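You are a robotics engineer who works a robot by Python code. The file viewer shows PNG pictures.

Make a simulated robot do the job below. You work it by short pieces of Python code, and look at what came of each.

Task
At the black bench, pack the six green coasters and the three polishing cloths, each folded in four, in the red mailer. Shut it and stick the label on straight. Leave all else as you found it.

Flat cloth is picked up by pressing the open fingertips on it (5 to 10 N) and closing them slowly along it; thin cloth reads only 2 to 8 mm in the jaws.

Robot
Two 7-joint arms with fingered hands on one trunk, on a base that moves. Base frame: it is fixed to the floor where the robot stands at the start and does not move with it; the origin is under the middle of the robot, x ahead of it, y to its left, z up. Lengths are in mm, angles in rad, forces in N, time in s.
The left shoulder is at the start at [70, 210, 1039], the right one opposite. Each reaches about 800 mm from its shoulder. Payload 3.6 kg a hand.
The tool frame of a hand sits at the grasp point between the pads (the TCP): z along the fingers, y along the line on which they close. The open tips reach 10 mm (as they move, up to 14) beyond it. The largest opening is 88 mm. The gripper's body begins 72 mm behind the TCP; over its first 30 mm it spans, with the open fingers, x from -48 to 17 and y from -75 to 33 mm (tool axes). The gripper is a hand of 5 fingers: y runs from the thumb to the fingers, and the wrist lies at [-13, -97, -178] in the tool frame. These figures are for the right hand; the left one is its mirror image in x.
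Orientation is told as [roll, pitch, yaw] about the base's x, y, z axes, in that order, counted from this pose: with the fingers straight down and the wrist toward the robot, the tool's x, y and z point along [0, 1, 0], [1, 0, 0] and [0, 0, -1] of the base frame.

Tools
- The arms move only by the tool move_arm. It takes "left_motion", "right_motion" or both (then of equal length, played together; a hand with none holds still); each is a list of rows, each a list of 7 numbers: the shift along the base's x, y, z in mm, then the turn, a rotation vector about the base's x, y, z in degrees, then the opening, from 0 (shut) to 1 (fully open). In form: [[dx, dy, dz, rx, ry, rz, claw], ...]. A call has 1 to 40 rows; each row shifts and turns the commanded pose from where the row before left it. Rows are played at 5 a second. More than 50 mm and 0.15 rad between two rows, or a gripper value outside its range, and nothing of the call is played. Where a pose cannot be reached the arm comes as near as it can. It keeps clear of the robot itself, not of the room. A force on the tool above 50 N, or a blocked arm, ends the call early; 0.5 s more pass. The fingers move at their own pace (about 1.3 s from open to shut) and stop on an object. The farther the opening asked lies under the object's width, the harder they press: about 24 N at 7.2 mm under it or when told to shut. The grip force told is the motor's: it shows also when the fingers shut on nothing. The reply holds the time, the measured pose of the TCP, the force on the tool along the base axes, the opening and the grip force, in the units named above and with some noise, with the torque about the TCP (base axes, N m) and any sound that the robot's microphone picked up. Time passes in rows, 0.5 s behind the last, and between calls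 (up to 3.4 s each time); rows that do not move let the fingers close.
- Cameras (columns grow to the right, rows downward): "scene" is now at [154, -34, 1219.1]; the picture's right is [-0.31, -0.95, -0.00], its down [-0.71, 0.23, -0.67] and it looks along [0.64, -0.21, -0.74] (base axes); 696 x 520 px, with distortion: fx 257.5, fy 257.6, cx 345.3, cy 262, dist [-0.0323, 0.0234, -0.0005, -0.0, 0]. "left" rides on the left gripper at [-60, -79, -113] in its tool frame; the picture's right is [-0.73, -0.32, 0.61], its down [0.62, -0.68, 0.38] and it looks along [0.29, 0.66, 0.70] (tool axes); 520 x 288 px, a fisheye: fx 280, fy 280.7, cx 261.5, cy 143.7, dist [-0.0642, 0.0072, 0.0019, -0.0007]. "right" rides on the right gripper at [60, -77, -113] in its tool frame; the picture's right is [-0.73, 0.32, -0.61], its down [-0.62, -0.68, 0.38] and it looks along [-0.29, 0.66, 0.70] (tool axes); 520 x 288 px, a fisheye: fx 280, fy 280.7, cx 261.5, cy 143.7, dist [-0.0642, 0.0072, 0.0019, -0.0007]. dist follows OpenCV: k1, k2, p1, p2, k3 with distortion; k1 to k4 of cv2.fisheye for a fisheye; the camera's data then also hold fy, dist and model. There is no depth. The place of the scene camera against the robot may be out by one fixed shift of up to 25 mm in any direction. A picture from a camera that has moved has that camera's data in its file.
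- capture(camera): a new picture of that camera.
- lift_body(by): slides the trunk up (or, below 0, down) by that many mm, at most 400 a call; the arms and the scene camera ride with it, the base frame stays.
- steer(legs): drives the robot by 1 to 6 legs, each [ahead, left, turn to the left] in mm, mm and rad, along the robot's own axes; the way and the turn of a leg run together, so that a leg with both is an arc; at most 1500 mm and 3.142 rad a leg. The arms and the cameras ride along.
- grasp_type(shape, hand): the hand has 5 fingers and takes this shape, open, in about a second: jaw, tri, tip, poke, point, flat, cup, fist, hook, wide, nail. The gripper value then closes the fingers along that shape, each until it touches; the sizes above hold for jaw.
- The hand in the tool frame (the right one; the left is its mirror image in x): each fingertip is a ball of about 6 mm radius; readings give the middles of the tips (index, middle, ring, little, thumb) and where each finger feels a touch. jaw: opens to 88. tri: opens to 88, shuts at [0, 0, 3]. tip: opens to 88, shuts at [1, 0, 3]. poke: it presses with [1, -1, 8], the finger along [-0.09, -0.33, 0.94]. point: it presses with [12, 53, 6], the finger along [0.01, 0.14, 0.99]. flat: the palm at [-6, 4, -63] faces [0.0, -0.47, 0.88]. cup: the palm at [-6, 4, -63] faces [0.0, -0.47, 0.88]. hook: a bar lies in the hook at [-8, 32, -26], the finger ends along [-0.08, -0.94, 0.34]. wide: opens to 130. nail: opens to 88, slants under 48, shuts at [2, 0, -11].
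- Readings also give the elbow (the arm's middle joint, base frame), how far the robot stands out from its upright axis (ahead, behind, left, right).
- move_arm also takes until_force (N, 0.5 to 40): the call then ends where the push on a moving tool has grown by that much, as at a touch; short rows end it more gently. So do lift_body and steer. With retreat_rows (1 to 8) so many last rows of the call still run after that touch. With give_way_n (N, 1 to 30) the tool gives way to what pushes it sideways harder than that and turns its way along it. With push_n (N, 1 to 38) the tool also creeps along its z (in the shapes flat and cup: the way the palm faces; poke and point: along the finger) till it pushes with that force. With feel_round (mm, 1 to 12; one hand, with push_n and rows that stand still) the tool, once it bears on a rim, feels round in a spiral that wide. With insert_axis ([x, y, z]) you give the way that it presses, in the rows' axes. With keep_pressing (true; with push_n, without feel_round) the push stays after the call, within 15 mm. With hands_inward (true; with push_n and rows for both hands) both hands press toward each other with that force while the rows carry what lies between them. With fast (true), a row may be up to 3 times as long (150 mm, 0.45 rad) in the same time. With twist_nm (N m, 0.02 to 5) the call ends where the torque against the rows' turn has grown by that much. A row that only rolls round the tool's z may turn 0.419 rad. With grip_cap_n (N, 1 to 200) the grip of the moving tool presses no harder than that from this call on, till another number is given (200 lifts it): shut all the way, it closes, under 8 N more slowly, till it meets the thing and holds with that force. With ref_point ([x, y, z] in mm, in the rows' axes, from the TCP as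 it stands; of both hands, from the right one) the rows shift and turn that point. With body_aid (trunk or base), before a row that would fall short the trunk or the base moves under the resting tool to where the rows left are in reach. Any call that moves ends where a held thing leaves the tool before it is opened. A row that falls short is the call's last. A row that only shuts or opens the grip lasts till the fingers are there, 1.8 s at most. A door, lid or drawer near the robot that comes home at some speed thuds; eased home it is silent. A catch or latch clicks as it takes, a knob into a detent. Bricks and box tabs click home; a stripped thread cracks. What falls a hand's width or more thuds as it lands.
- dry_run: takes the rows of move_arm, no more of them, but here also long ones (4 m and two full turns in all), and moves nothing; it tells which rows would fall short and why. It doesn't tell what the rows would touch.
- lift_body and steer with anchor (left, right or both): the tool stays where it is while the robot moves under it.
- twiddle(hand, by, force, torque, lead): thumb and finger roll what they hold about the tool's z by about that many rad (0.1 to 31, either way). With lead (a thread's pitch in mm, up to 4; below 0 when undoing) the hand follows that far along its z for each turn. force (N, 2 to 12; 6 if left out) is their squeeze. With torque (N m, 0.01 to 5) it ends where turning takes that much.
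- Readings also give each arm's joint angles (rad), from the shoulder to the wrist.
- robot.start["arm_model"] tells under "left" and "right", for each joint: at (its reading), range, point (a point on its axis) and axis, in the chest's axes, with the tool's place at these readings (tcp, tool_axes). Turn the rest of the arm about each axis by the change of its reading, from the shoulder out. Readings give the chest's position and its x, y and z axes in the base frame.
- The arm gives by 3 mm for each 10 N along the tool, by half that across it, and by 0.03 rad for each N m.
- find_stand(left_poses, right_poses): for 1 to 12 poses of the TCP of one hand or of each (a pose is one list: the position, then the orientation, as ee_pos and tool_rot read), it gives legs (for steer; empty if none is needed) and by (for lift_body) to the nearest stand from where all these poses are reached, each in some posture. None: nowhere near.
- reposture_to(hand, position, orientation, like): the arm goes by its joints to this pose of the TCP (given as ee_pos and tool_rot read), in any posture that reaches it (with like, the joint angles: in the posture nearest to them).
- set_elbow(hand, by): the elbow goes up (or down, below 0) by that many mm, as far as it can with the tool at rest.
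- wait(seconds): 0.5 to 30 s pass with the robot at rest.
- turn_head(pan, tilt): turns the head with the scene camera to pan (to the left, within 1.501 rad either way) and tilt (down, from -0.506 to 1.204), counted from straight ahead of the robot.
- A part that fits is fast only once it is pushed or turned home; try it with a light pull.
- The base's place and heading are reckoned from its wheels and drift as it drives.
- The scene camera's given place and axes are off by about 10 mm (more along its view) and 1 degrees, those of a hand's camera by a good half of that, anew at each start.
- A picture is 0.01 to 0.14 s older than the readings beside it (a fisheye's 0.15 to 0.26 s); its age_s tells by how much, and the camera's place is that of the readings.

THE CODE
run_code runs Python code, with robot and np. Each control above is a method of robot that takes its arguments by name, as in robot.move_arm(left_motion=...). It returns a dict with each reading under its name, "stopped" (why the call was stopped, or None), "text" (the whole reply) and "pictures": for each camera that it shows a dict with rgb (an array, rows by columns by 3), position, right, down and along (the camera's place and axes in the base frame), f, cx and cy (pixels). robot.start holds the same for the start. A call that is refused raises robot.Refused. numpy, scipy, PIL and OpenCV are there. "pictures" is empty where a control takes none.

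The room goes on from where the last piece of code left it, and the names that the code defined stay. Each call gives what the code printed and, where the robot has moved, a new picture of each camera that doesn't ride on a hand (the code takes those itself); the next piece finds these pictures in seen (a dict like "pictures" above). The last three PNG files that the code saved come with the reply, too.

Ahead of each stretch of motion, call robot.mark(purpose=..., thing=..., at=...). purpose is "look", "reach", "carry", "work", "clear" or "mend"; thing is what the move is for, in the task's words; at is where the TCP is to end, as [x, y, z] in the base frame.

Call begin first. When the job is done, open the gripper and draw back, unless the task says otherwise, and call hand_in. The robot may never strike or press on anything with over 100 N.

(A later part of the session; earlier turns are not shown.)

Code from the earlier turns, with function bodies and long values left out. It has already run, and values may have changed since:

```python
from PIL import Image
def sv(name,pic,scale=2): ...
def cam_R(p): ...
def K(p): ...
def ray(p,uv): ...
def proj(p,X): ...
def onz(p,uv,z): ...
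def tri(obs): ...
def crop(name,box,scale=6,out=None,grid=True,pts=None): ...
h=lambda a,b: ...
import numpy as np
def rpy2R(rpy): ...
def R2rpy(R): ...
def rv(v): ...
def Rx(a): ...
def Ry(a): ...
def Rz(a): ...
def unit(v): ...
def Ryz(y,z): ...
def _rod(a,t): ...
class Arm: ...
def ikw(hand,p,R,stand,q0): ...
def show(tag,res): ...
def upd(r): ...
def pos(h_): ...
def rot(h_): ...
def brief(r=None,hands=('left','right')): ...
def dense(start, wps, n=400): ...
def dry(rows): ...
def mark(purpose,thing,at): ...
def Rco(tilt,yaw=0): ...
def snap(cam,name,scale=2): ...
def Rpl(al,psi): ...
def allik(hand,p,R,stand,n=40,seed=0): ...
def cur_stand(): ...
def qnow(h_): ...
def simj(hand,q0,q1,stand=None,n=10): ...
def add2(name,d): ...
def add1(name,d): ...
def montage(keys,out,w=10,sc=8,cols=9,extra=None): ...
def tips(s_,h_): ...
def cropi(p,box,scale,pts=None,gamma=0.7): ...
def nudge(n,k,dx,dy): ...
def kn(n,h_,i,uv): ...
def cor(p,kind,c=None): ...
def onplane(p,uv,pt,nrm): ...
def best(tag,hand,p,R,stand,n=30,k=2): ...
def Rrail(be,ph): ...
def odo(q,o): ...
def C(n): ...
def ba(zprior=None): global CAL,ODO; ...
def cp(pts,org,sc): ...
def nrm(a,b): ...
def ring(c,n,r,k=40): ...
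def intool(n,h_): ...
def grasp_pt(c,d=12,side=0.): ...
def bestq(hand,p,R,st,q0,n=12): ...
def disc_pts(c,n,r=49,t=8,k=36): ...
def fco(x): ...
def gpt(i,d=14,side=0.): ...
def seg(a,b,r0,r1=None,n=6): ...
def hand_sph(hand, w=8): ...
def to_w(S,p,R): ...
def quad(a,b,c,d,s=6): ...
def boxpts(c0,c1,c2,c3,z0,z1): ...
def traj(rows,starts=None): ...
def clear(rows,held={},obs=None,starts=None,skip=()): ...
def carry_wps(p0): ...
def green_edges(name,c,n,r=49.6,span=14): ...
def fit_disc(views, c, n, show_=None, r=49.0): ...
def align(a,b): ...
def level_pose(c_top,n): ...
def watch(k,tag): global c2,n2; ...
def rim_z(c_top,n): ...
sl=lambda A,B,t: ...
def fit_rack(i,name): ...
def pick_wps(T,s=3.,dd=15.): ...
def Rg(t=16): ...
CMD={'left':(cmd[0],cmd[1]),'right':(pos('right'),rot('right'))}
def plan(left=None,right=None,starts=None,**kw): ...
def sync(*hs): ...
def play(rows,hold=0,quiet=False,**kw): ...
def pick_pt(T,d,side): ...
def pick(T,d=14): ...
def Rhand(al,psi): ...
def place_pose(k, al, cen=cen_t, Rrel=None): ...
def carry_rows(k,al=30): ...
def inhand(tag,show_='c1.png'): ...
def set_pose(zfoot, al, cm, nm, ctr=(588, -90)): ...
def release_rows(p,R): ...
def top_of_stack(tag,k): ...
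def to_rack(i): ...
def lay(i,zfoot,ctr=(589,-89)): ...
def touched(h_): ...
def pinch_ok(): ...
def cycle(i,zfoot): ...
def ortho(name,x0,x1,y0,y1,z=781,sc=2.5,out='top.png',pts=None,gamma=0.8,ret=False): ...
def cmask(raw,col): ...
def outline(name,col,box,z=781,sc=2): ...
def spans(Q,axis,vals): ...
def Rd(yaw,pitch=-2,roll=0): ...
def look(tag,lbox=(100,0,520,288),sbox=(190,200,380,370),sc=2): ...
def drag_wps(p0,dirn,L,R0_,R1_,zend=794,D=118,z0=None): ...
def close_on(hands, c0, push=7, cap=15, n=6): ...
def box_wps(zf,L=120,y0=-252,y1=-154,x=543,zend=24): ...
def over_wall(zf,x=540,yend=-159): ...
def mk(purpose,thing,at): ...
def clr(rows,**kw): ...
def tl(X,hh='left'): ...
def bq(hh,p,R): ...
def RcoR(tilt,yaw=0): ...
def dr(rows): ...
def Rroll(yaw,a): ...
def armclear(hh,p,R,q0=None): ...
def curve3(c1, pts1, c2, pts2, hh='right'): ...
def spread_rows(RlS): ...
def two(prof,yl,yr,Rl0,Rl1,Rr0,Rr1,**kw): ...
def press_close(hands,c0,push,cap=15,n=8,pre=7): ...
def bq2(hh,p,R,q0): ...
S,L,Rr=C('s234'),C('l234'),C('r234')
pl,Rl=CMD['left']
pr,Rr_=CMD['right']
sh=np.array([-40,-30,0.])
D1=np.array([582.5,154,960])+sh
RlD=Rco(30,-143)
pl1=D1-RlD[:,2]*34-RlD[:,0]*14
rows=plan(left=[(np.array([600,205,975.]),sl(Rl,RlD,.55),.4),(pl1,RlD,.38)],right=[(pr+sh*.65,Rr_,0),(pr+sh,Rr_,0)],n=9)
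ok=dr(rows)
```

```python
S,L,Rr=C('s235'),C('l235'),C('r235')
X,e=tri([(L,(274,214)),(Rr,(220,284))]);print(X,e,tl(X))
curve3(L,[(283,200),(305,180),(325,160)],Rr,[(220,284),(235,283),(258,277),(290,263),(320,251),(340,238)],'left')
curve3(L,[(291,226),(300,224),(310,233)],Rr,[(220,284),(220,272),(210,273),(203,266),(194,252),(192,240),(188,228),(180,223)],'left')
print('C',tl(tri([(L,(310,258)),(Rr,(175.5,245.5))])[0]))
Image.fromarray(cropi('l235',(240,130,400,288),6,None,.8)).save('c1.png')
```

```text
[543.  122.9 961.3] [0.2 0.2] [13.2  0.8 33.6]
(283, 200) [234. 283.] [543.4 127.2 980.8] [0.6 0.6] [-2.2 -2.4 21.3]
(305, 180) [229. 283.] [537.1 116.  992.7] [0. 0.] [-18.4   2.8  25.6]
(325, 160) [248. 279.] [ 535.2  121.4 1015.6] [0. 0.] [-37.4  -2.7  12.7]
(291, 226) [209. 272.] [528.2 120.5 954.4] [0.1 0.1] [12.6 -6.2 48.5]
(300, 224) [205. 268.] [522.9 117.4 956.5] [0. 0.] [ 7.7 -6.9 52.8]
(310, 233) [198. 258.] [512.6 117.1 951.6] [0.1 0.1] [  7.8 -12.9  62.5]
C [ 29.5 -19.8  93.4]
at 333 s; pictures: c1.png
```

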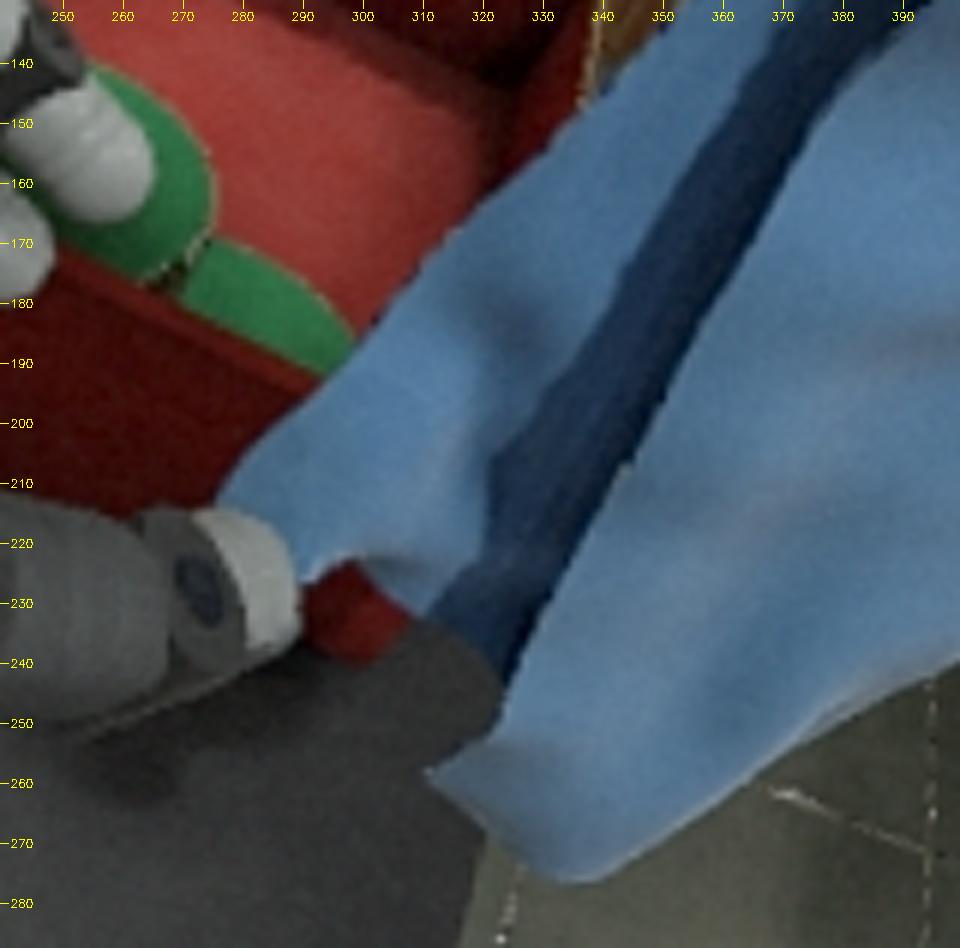

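```python
sync('left')
pl2=pos('left')+rot('left')@np.array([-6,-2,40])
mk('mend','blue polishing cloth',pl2)
rows=plan(left=[(pl2,rot('left'),.28)],step=16)
rows['left_motion']+=[[0,0,0,0,0,0,.12],[0,0,0,0,0,0,0]]
r=play(rows,hold=2,grip_cap_n=15);print(r['left_fingertips'])
snap('left','l236',0);snap('right','r236',0)
Image.fromarray(np.hstack([cropi('l236',(200,120,380,288),4,None,.7),cropi('r236',(140,120,320,288),4,None,.7)])).save('c1.png')
sync('left','right');pl,Rl=CMD['left'];pr,Rr_=CMD['right'];st=cur_stand()
for y,a in [(-60,35),(-45,35),(-90,40),(-70,30)]:print(y,a,bq('left',(560,230,1125),Rroll(y,a)))
```

```text
t 336.8 stopped: None
  left [528.9, 116.2, 974.8] [-1.049, 0.0, -0.925] F [-1.2, -0.2, -1.8] w 2.3 gf 14.9 q [1.36, 0.74, -1.46, 1.46, 2.57, -1.25, -0.24] elb [331.0, 414.0, 1072.0]
  ! left_mean force: [-0.99, -0.21, -1.85]
  ! right_mean force: [0.34, 4.28, 2.67]
  ! left joints allow a turn about the tool's z of: [0.349, -1.745]
[[-3.7, 6.4, 3.0], [9.2, 5.5, 1.8], [23.0, 2.5, 0.6], [36.6, 3.1, -8.9], [-0.3, -1.8, 0.1]]
-60 35 (0.43, [2.4, 1.03, -2.0, 2.08, 1.66, -0.86, -0.31])
-45 35 (0.39, [2.52, 0.91, -2.13, 2.13, 1.47, -0.92, 0.12])
-90 40 (0.51, [2.1, 1.13, -1.72, 1.94, 2.11, -0.91, -1.21])
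-70 30 (0.5, [2.28, 1.04, -1.89, 1.96, 1.93, -0.92, -0.66])
at 337 s; pictures: scene, c1.png
```

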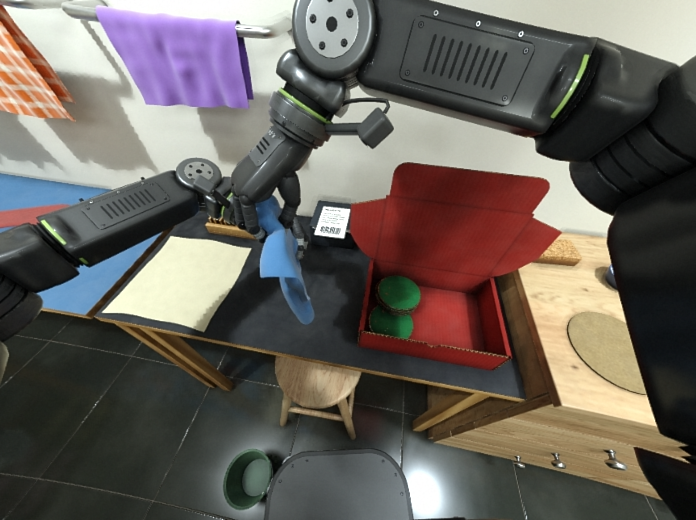

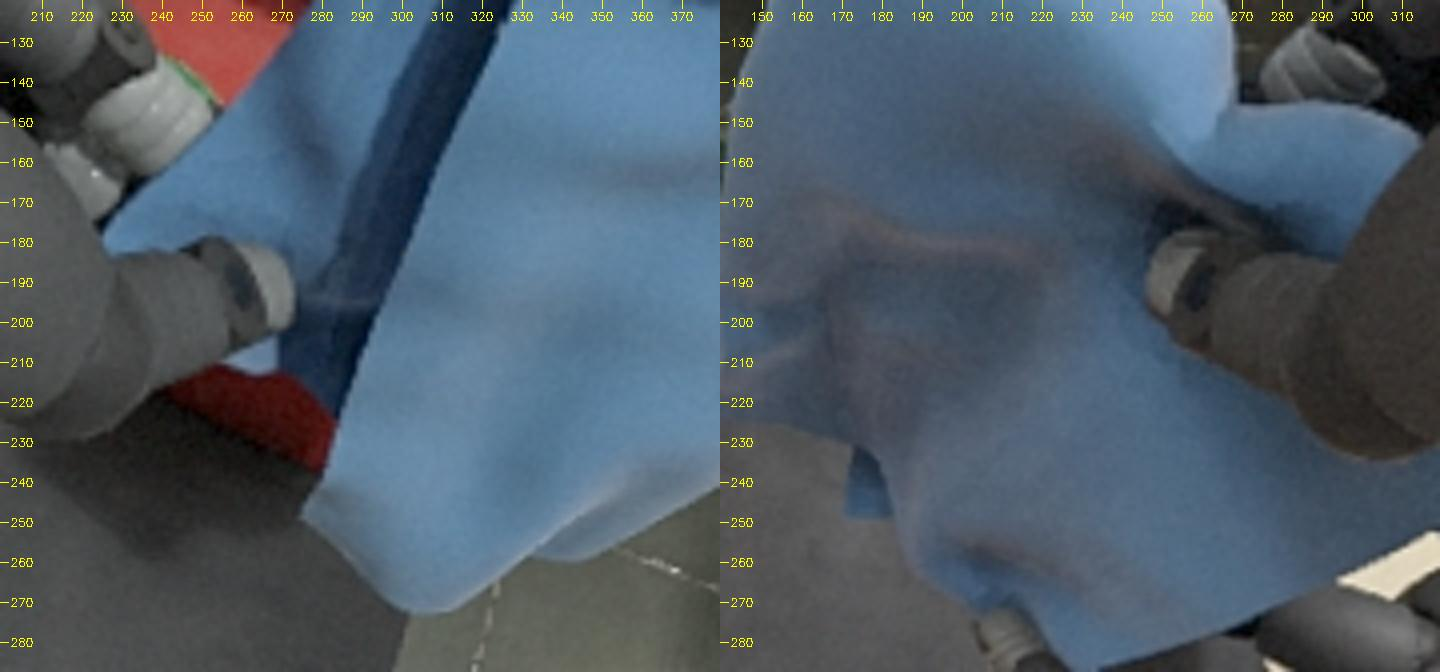

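```python
RlH=Rroll(-60,35);RrH=RcoR(35,100)
r1=plan(left=[(pl+[2,2,0],Rl,0)],right=[(pr+[0,-3,4],Rr_,.7)],n=4)
s1={'left':(pl+[2,2,0],Rl,0),'right':(pr+[0,-3,4],Rr_,.7)}
r2=plan(left=[(pl+[18,30,5],sl(Rl,RlH,.08),0),(np.array([560,195,1035.]),sl(Rl,RlH,.5),0),(np.array([560,230,1125.]),RlH,0)],
        right=[(pr+[-5,-45,25],sl(Rr_,RrH,.1),.7),(np.array([490,30,1040.]),sl(Rr_,RrH,.55),.5),(np.array([520,70,935.]),RrH,.42)],step=30,rstep=7,starts=s1)
rows={k:r1[k]+r2[k] for k in r1}
ok=dr(rows);clr(rows)
if ok:
    mk('mend','blue polishing cloth',[560,230,1125])
    r=play(rows,hold=4)
    look('237',sbox=(180,120,360,340))
```

```text
24 every row is in reach
{}
t 343.5 stopped: None
  left [559.9, 230.5, 1124.9] [0.609, 0.007, -1.045] F [0.8, -1.4, -1.9] w 0.0 gf 15.2 q [1.94, 1.06, -1.45, 2.08, 1.52, -1.12, -0.31] elb [240.0, 468.0, 1186.0]
  right [519.8, 69.5, 934.5] [0.956, -0.005, 0.173] F [0.9, 3.6, 0.0] w 37.3 gf 0.1 q [2.11, 0.43, -2.54, 2.31, 2.86, 0.75, 0.35] elb [471.0, -290.0, 1247.0]
  ! left_mean force: [0.7, -1.3, -1.89]
  ! right_mean force: [0.74, 3.1, 0.09]
  ! left joints allow a turn about the tool's z of: [1.571, -2.793]
  ! right joints allow a turn about the tool's z of: [0.0, -4.887]
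at 345 s; pictures: scene, c2.png, c1.png
```

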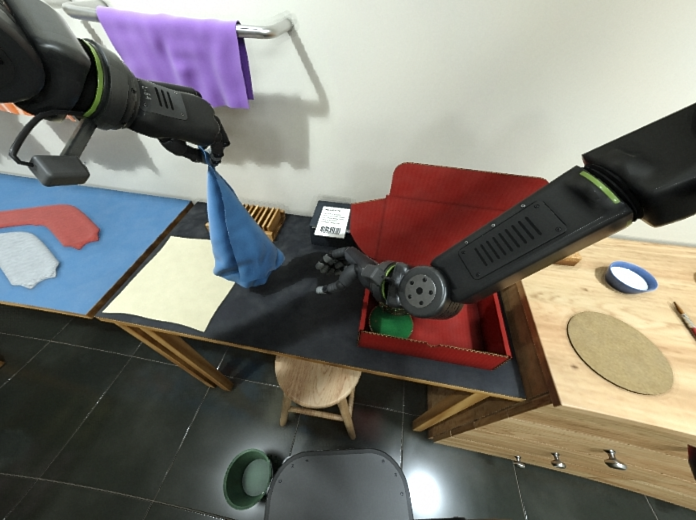

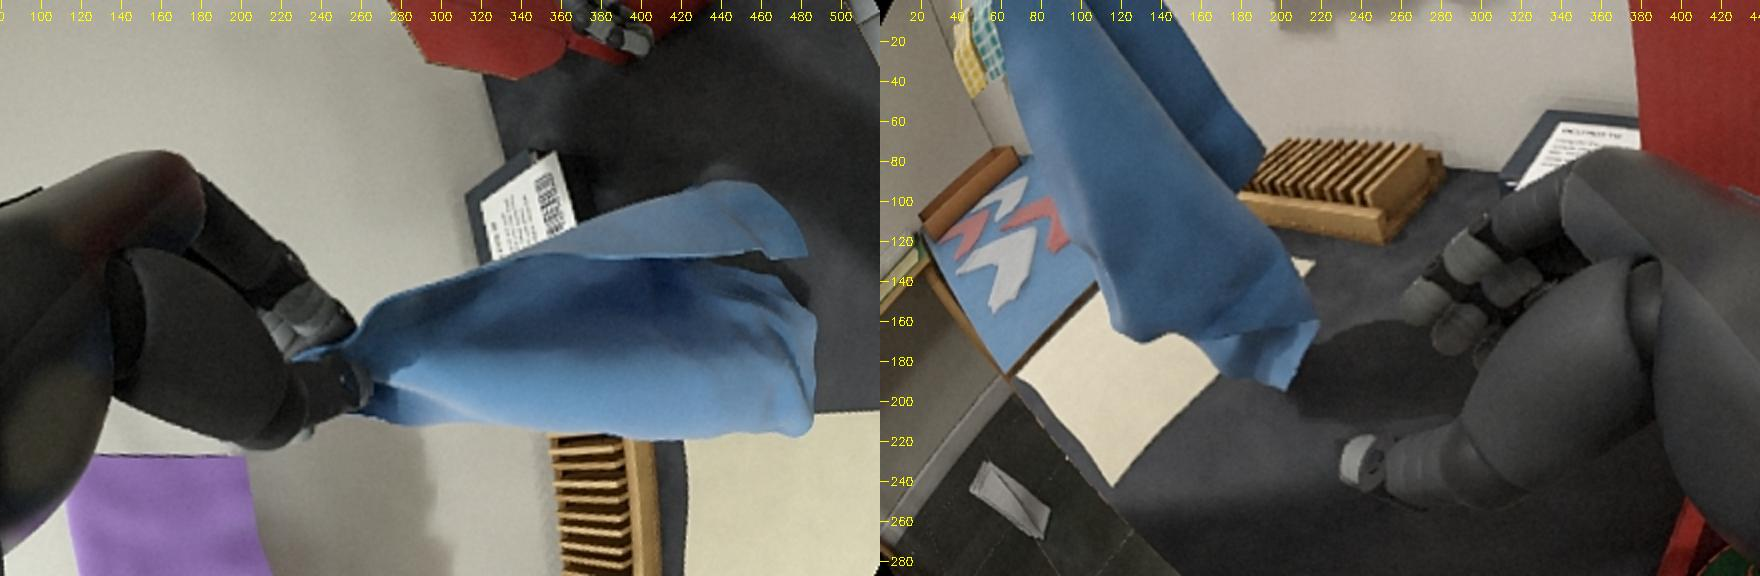

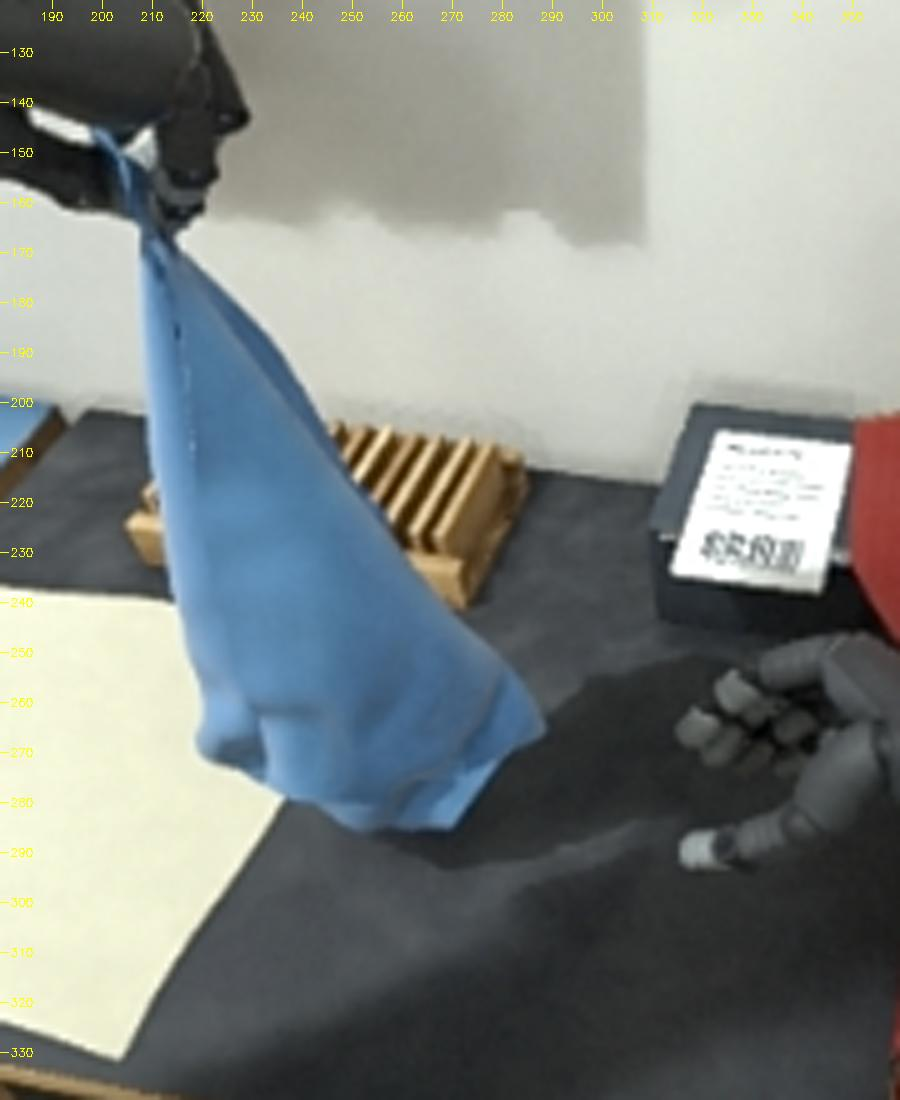

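```python
snap('left','l238',0);snap('right','r238',0);snap('scene','s238',0)
S,L,Rr=C('s238'),C('l238'),C('r238')
Image.fromarray(cropi('l238',(330,70,510,235),6,None,.8)).save('c1.png')
Image.fromarray(cropi('r238',(50,0,240,210),5,None,.7)).save('c2.png')
Image.fromarray(cropi('s238',(200,195,300,295),10,None,.9)).save('c3.png')
```

```text
at 349 s; pictures: c1.png, c2.png, c3.png
```

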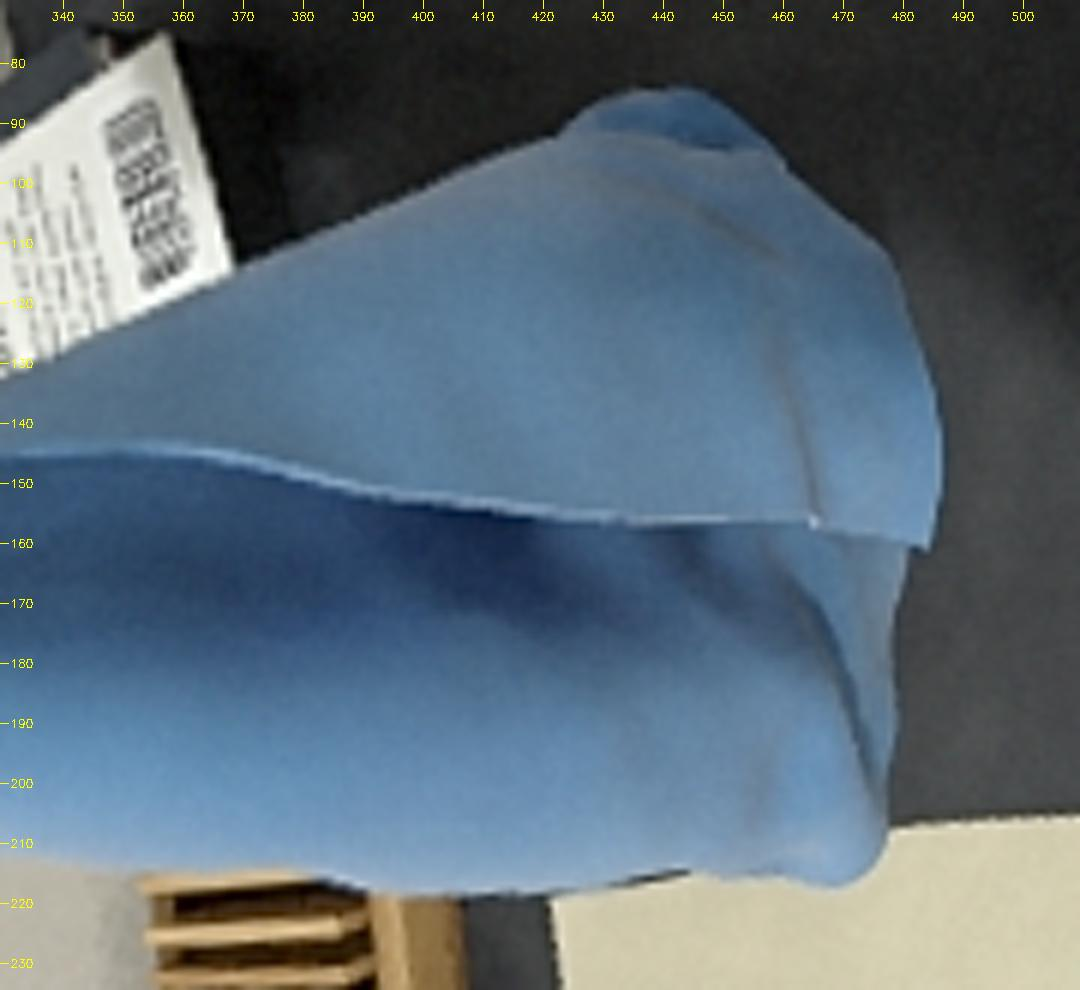

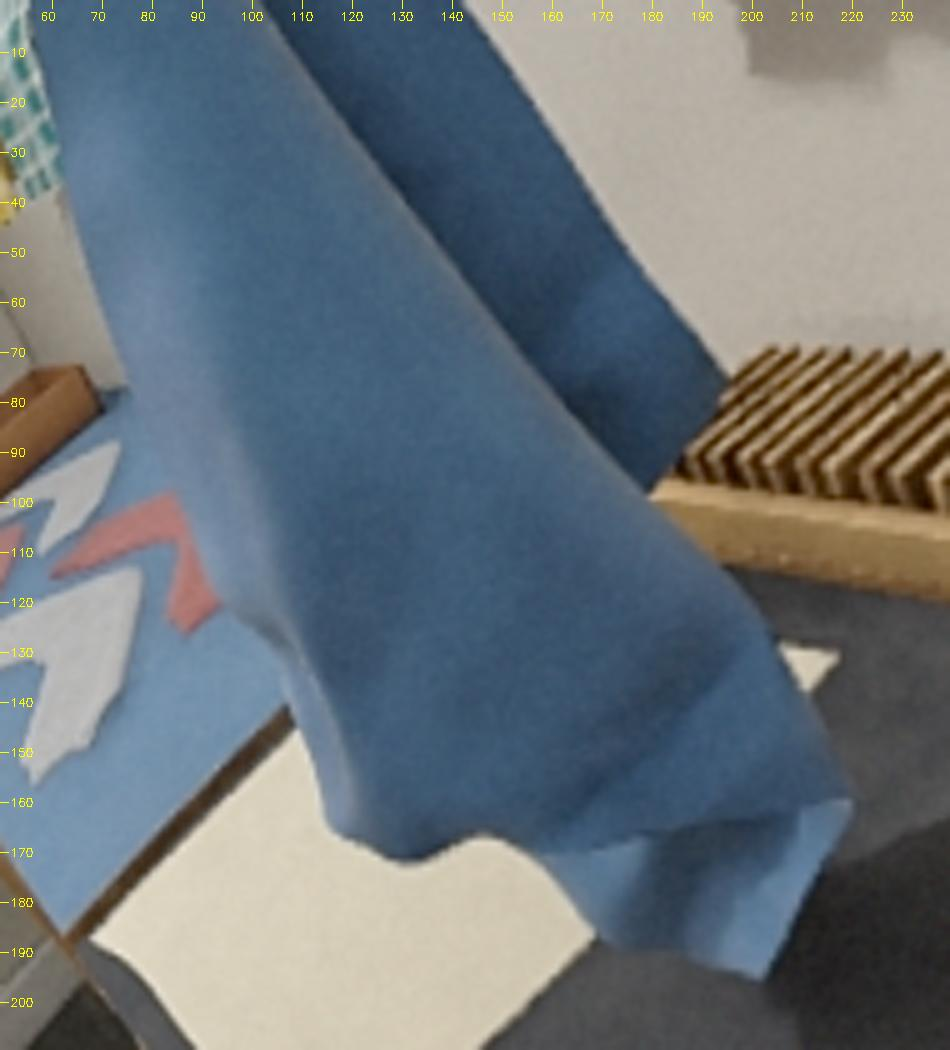

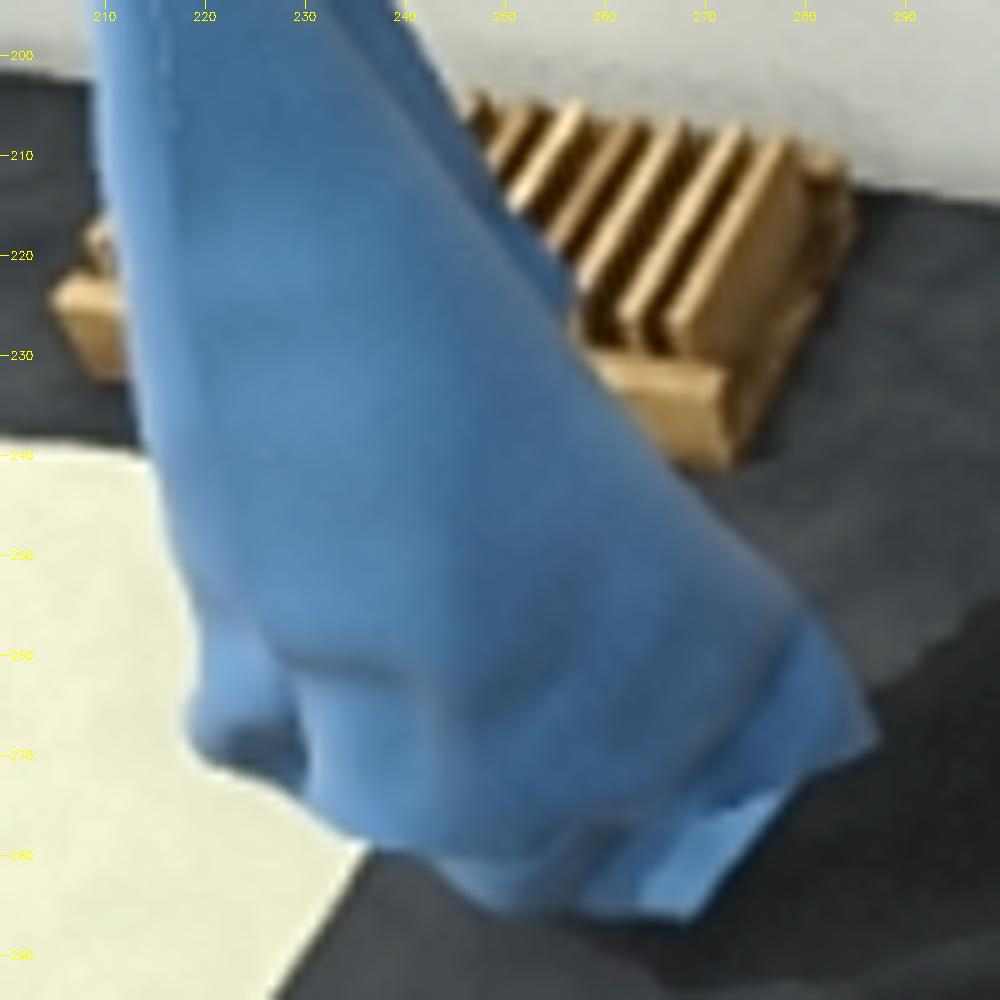

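```python
Apin=pos('left')
for nm,obs in {'A':[(L,(484,161)),(S,(231,275))],'A2':[(L,(484,161)),(Rr,(116,165))],'B':[(S,(269,286)),(Rr,(202,195))],'C':[(S,(257,225)),(Rr,(196,77))]}.items():
    X,e=tri(obs);print(nm,X,e,np.linalg.norm(X-Apin).round())
Cc=X;d0=np.linalg.norm(Cc-Apin)
for uv in [(188,88),(180,98)]:
    d=ray(Rr,uv);best=None
    for t in np.arange(200,400,1.):
        X=Rr['position']+d*t;s=np.linalg.norm(X-Cc);ex=abs(np.linalg.norm(X-Apin)-np.hypot(d0,s))
        if best is None or ex<best[0]:best=(ex,X,s)
    v=best[1]-Cc;print(uv,best[1].round(),round(best[2]),'heading',np.degrees(np.arctan2(v[1],v[0])).round())
for y,a in [(-100,30),(-110,25),(-120,25)]:print(y,a,bq('left',(550,230,1125),Rroll(y,a)))
```

```text
A [513.8 246.6 912.7] [0.8 0.8] 218.0
A2 [512.  246.4 909.6] [3.5 3.5] 221.0
B [554.1 203.  826.8] [0.9 0.9] 299.0
C [646.8 241.1 921.7] [0.6 0.6] 221.0
(188, 88) [631. 244. 916.] 17 heading 168.0
(180, 98) [618. 249. 910.] 32 heading 164.0
-100 30 (0.27, [2.09, 1.04, -1.72, 1.76, 2.35, -1.15, -1.4])
-110 25 (0.08, [2.07, 0.95, -1.72, 1.6, 2.47, -1.33, -1.57])
-120 25 (0.03, [2.26, 0.85, -2.05, 1.5, 2.71, -1.38, -1.88])
at 349 s; pictures: none, as the robot has not moved
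```

```python
sync('left','right');pl,Rl=CMD['left'];pr,Rr_=CMD['right']
for dy,p in [(-45,(490,280,1120)),(-50,(490,260,1115)),(-55,(490,250,1110)),(-60,(490,240,1105))]:
    p=np.array(p,float);Rn=Rz(dy)@Rl
    C1=p+Rz(dy)@(Cc-pl);hd=165+dy
    RrC=RcoR(25,min(hd,118));pr1=C1-RrC[:,2]*38+RrC[:,0]*14
    print(dy,C1.round(),hd,bq('left',p,Rn),armclear('right',pr1,RrC))
    rows=plan(left=[(pl+(p-pl)*.55,Rz(dy*.55)@Rl,0),(p,Rn,0)],right=[((pr+pr1)/2+[8,-10,0],sl(Rr_,RrC,.5),.42),(pr1,RrC,.42)],n=14)
    dr(rows);clr(rows)
```

```text
-45 [559. 226. 917.] 120 (0.18, [2.17, 1.3, -1.76, 1.91, 2.4, -1.23, -1.59]) (0.52, array([ 1.65,  0.35, -2.03,  1.66,  2.34,  0.12,  0.61]), {'lid': 75, 'box': 153, 'disp': 179})
14 every row is in reach
{'r:lid': (34, 14)}
-50 [554. 200. 912.] 115 (0.18, [2.13, 1.26, -1.74, 1.91, 2.44, -1.23, -1.65]) (0.43, array([ 1.72,  0.4 , -2.13,  1.78,  2.42,  0.25,  0.57]), {'lid': 85, 'box': 139, 'disp': 185})
14 every row is in reach
{'r:lid': (44, 9)}
-55 [549. 185. 907.] 110 (0.16, [2.1, 1.23, -1.74, 1.89, 2.48, -1.25, -1.73]) (0.31, array([ 1.8 ,  0.4 , -2.25,  1.9 ,  2.55,  0.42,  0.52]), {'lid': 104, 'box': 129, 'disp': 197})
14 every row is in reach
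{}
-60 [543. 170. 902.] 105 (0.13, [2.07, 1.2, -1.73, 1.87, 2.51, -1.28, -1.8]) (0.22, array([ 1.85,  0.39, -2.34,  2.  ,  2.64,  0.59,  0.5 ]), {'lid': 124, 'box': 121, 'disp': 213})
14 every row is in reach
{}
at 349 s; pictures: scene
```

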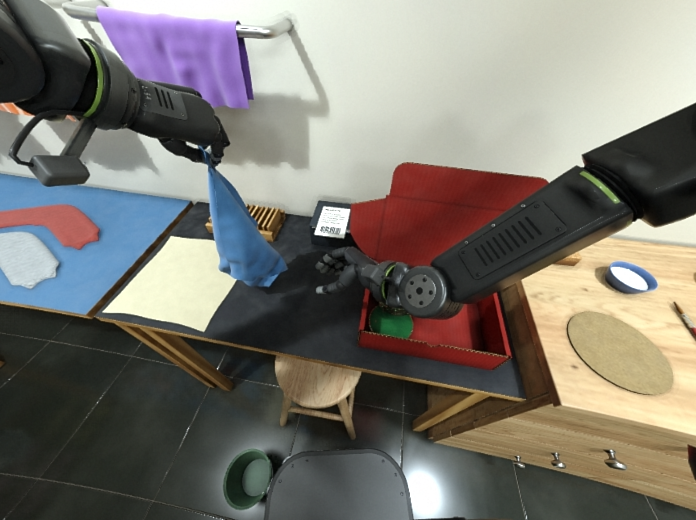

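```python
dy=-50;p=np.array([490,262,1118.]);Rn=Rz(dy)@Rl
C1=p+Rz(dy)@(Cc-pl);RrC=RcoR(25,115);pr1=C1-RrC[:,2]*42+RrC[:,0]*14
rows=plan(left=[(pl+(p-pl)*.6,Rz(dy*.6)@Rl,0),(p,Rn,0)],right=[((pr+pr1)/2+[8,-15,0],sl(Rr_,RrC,.5),.42),(pr1,RrC,.42)],n=15)
ok=dr(rows)
if ok:
    mk('mend','blue polishing cloth',C1)
    r=play(rows,hold=4)
    look('239',sbox=(150,170,330,340))
```

```text
15 every row is in reach
t 352.4 stopped: None
  left [490.8, 262.0, 1118.3] [0.614, 0.002, -1.915] F [0.3, -1.3, -1.6] w 0.0 gf 15.1 q [1.77, 1.26, -1.3, 1.9, 2.35, -1.31, -1.56] elb [190.0, 489.0, 1151.0]
  right [567.8, 173.3, 945.6] [1.134, 0.003, 0.433] F [0.2, 4.1, 0.2] w 37.3 gf 0.2 q [1.74, 0.4, -2.14, 1.79, 2.46, 0.25, 0.55] elb [501.0, -271.0, 1154.0]
  ! left_mean force: [0.38, -1.19, -1.42]
  ! right_mean force: [0.38, 4.27, 0.24]
  ! left joints allow a turn about the tool's z of: [0.175, -1.745]
  ! right joints allow a turn about the tool's z of: [2.269, -0.175]
at 354 s; pictures: scene, c2.png, c1.png
```

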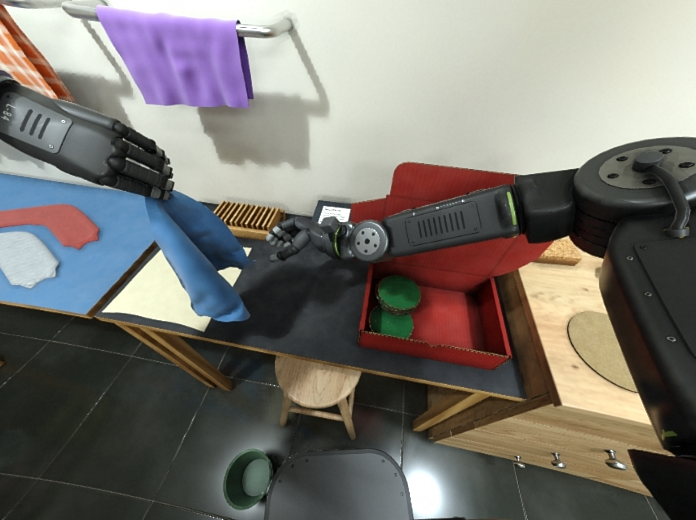

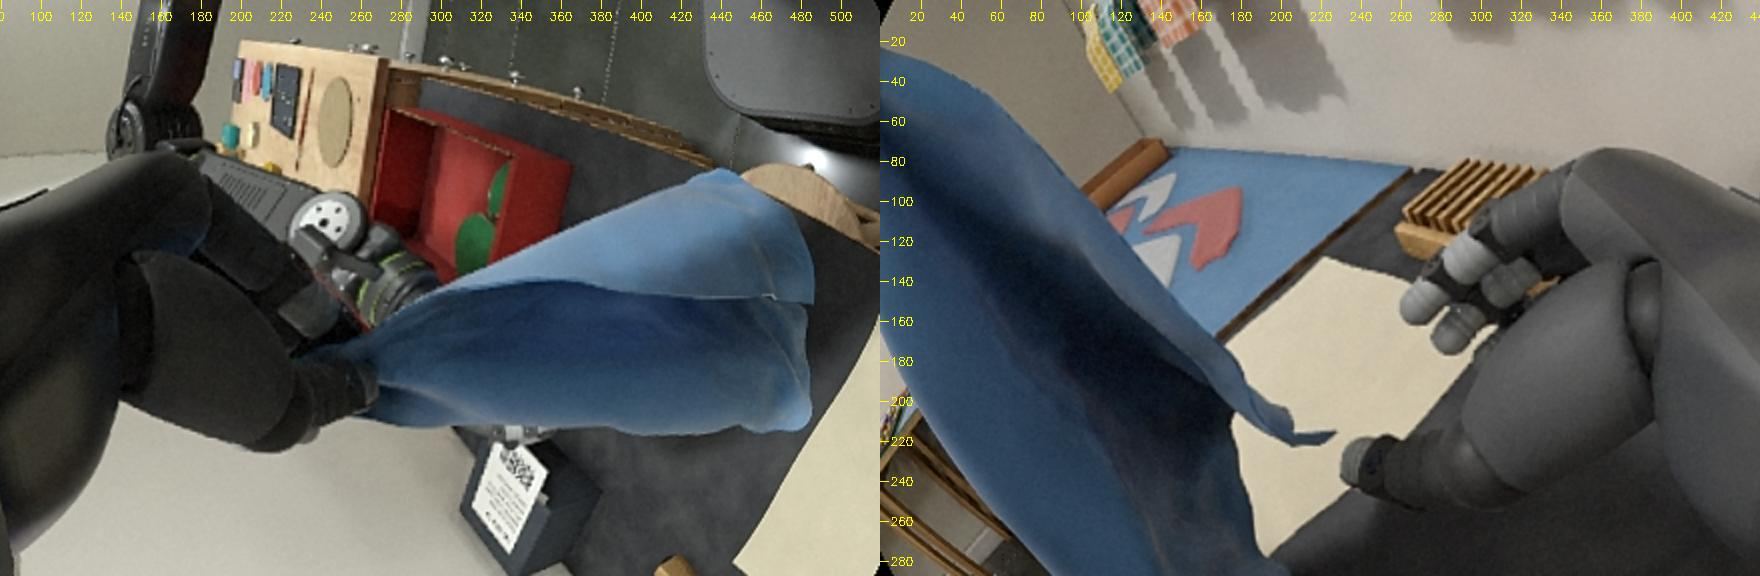

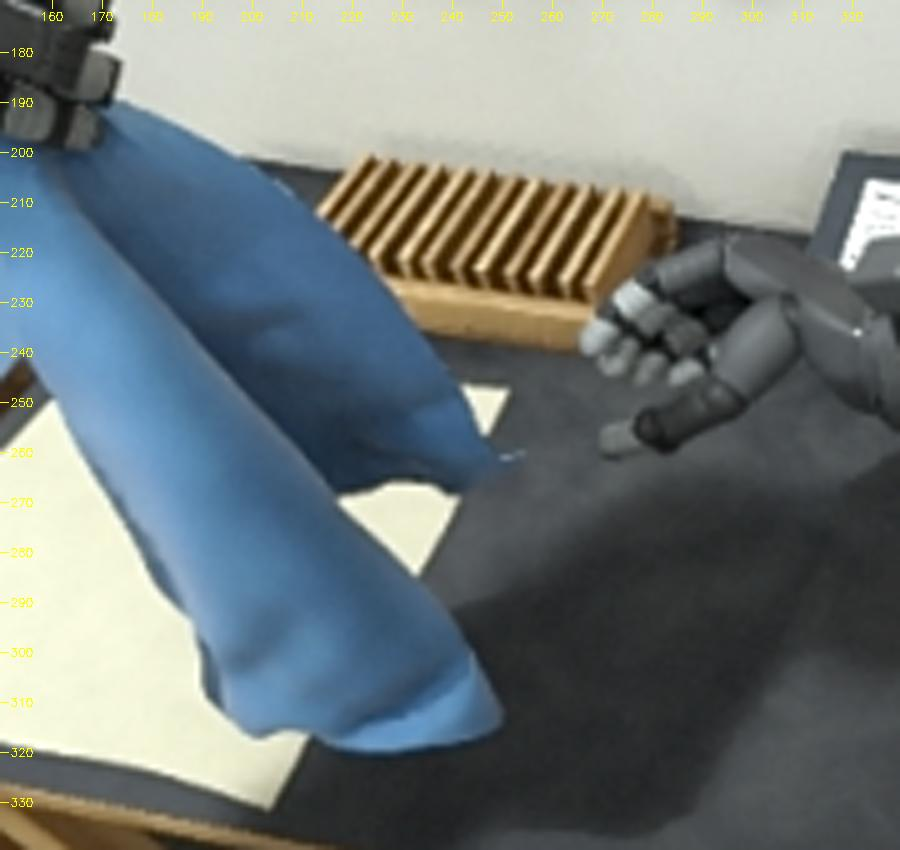

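```python
snap('left','l240',0);snap('right','r240',0);snap('scene','s240',0)
S,L,Rr=C('s240'),C('l240'),C('r240')
Image.fromarray(cropi('s240',(205,225,295,300),10,None,.8)).save('c1.png')
Image.fromarray(cropi('r240',(120,110,320,288),5,None,.6)).save('c2.png')
Image.fromarray(cropi('l240',(290,70,510,235),4,None,.8)).save('c3.png')
```

```text
at 355 s; pictures: c1.png, c2.png, c3.png
```

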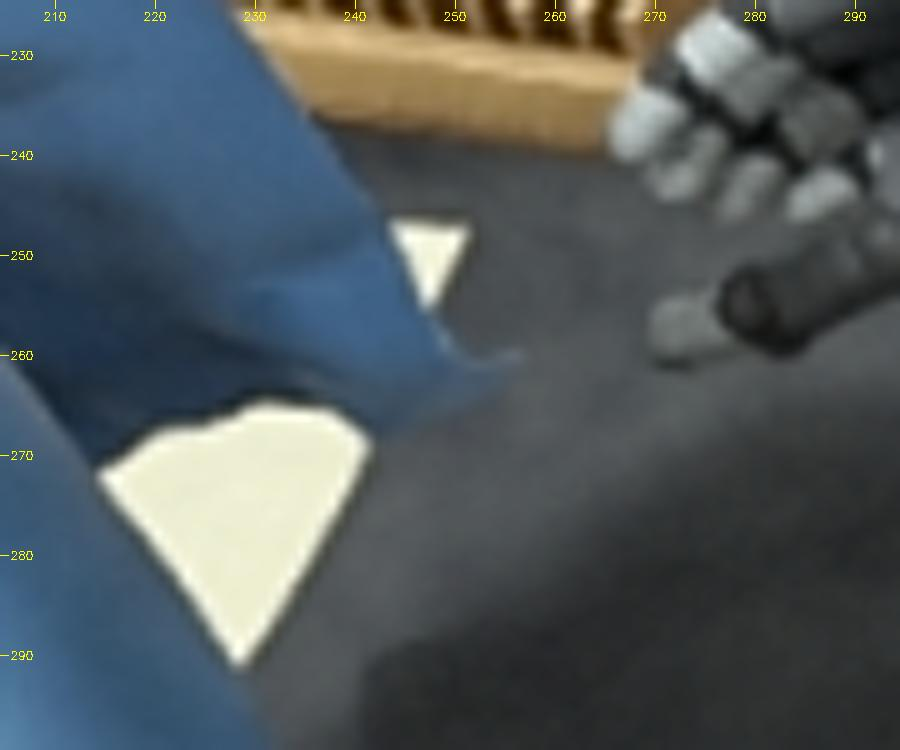

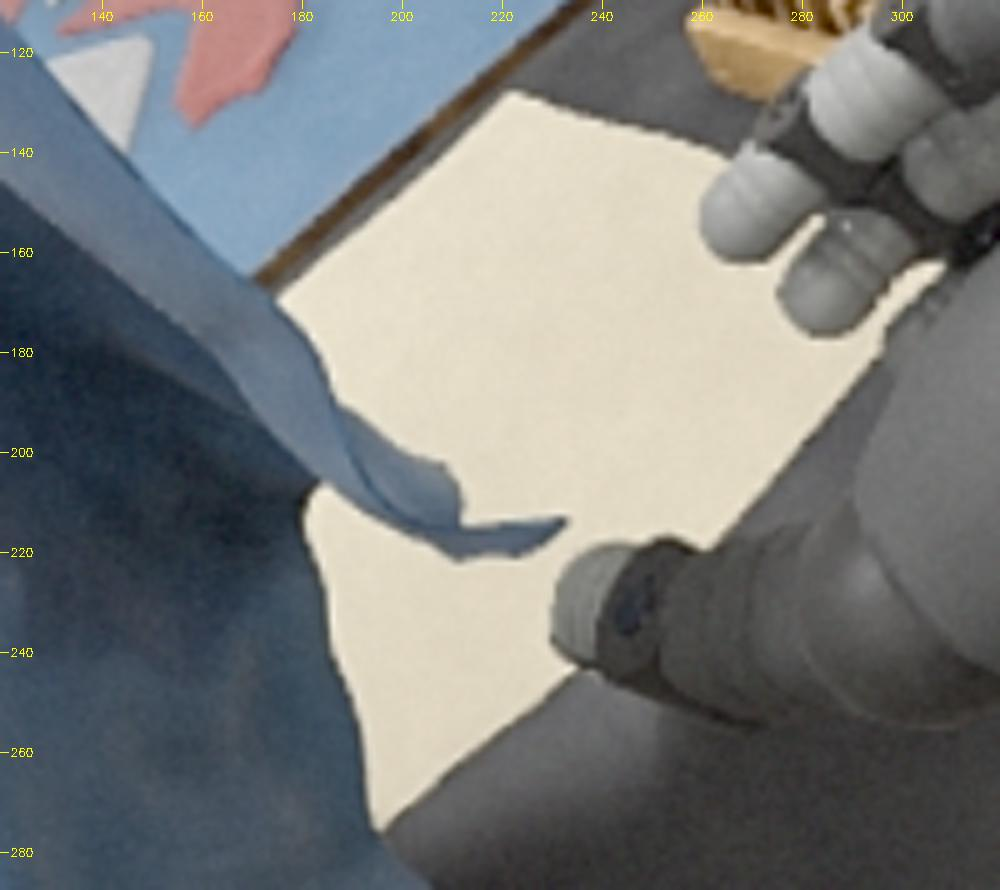

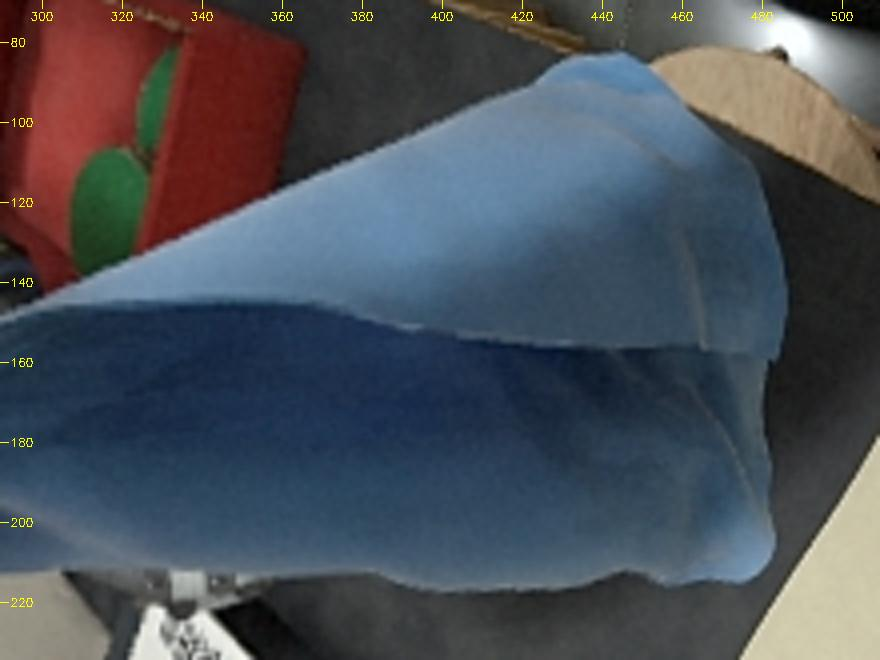

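```python
X,e=tri([(S,(257,260)),(Rr,(233,213.5))]);print(X,e,tl(X,'right'))
curve3(S,[(250,260),(247,255),(244,247),(237,237)],Rr,[(233,213.5),(212,214),(209,202),(200,199),(187,190),(182,179),(170,166),(145,140),(120,114)])
curve3(S,[(250,265),(243,268.5),(237,265.5)],Rr,[(233,213.5),(224,221),(211,221),(195,213),(183,206),(180,213)])
```

```text
[552.3 207.9 918.7] [0.7 0.7] [-8.3  0.5 45.7]
(250, 260) [211. 212.] [543.4 216.5 926.6] [0. 0.] [ 3.7 -4.  52.9]
(247, 255) [198. 198.] [543.2 218.3 941.2] [0.1 0.1] [17.7 -3.4 48.2]
(244, 247) [178. 175.] [542.8 217.4 964.2] [0. 0.] [38.2 -4.2 37.9]
(237, 237) [147. 142.] [540.9 221.6 991.2] [0.1 0.1] [64.6 -4.3 30.7]
(250, 265) [224. 221.] [546.8 223.5 905.9] [0.1 0.1] [-13.    2.1  66.1]
(243, 268.5) [226. 220.] [551.1 246.4 884.6] [0. 0.] [-24.2  15.7  92.3]
(237, 265.5) [196. 214.] [536.4 244.4 913. ] [0. 0.] [ 3.3  1.4 84.2]
at 355 s; pictures: none, as the robot has not moved
```

```python
sync('right')
pr2=pos('right')+rot('right')@np.array([8,-2,61])
mk('mend','blue polishing cloth',pr2)
rows=plan(right=[(pr2,rot('right'),.3)],step=18)
rows['right_motion']+=[[0,0,0,0,0,0,.12],[0,0,0,0,0,0,0]]
r=play(rows,hold=2,grip_cap_n=15);print(r['right_fingertips'])
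snap('right','r241',0);snap('scene','s241',0)
Image.fromarray(np.hstack([cropi('s241',(190,210,290,294),8,None,.7),cropi('r241',(160,120,340,288),4,None,.6)])).save('c1.png')
sync('left','right');pl,Rl=CMD['left'];pr,Rr_=CMD['right'];v0=pr-pl;print(np.linalg.norm(v0))
plS=np.array([570,284,1050.]);RrS=Rd(12,-5)
def spread_rows(RlS,dist=200):
    Lw=[];Rw=[]
    for t in (.25,.5,.75,1):
        c=pl+(plS-pl)*t+[0,0,15*np.sin(np.pi*t)]
        d=v0/np.linalg.norm(v0)*(1-t)+np.array([0,-1,.055])*t;d/=np.linalg.norm(d)
        Lw.append((c,sl(Rl,RlS,t),0));Rw.append((c+d*(dist-5 if t<1 else dist),sl(Rr_,RrS,t),0))
    return plan(left=Lw,right=Rw,step=26,rstep=7)
for o in [(-75,-35),(-65,-30)]:
    rows=spread_rows(Rd(*o));print(o,bq('left',plS,Rd(*o)),bq('left',(460,284,890),Rd(*o)),bq('left',(540,284,800),Rd(*o)));ok=dr(rows)
clr(rows)
```

```text
t 359.0 stopped: None
  right [540.7, 225.7, 927.1] [1.133, 0.003, 0.433] F [0.4, 4.1, 0.6] w 0.0 gf 14.9 q [1.74, 0.21, -2.19, 1.74, 2.57, 0.38, 0.54] elb [504.0, -211.0, 1155.0]
  ! left_mean force: [0.19, -0.99, -1.1]
  ! right_mean force: [0.32, 4.12, 0.14]
  ! right joints allow a turn about the tool's z of: [2.269, -0.349]
[[5.6, 4.1, 3.6], [-11.0, -0.3, 2.3], [-22.4, -0.5, 0.1], [-35.9, 0.7, -9.8], [0.9, -3.9, 2.6]]
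201.03355441318746
(-75, -35) (0.18, [1.44, 1.09, -1.32, 1.42, 2.67, -1.23, -1.31]) (0.05, [1.11, 1.38, -1.49, 1.76, 2.82, -1.01, -1.79]) (0.07, [0.99, 1.0, -1.44, 1.25, 2.8, -1.12, -1.92])
12 right hand would fall short: row 5, 6, 7, 8, 9, 10, 11 (row 5: joint 3, 5 at its end (1 is at the shoulder); short by 8.0 mm and 0.052 rad; another posture of the arm reaches the last pose; with body_aid the robot looks for a place from which the rows are in reach)
(-65, -30) (0.34, [1.46, 1.17, -1.32, 1.59, 2.52, -1.04, -1.11]) (0.14, [1.12, 1.47, -1.49, 1.91, 2.73, -0.78, -1.65]) (0.09, [1.0, 1.11, -1.48, 1.46, 2.77, -0.83, -1.81])
12 right hand would fall short: row 5, 6, 7, 8, 9, 10, 11 (row 5: joint 3, 5 at its end (1 is at the shoulder); short by 8.0 mm and 0.052 rad; another posture of the arm reaches the last pose; with body_aid the robot looks for a place from which the rows are in reach)
{}
at 360 s; pictures: scene, c1.png
```

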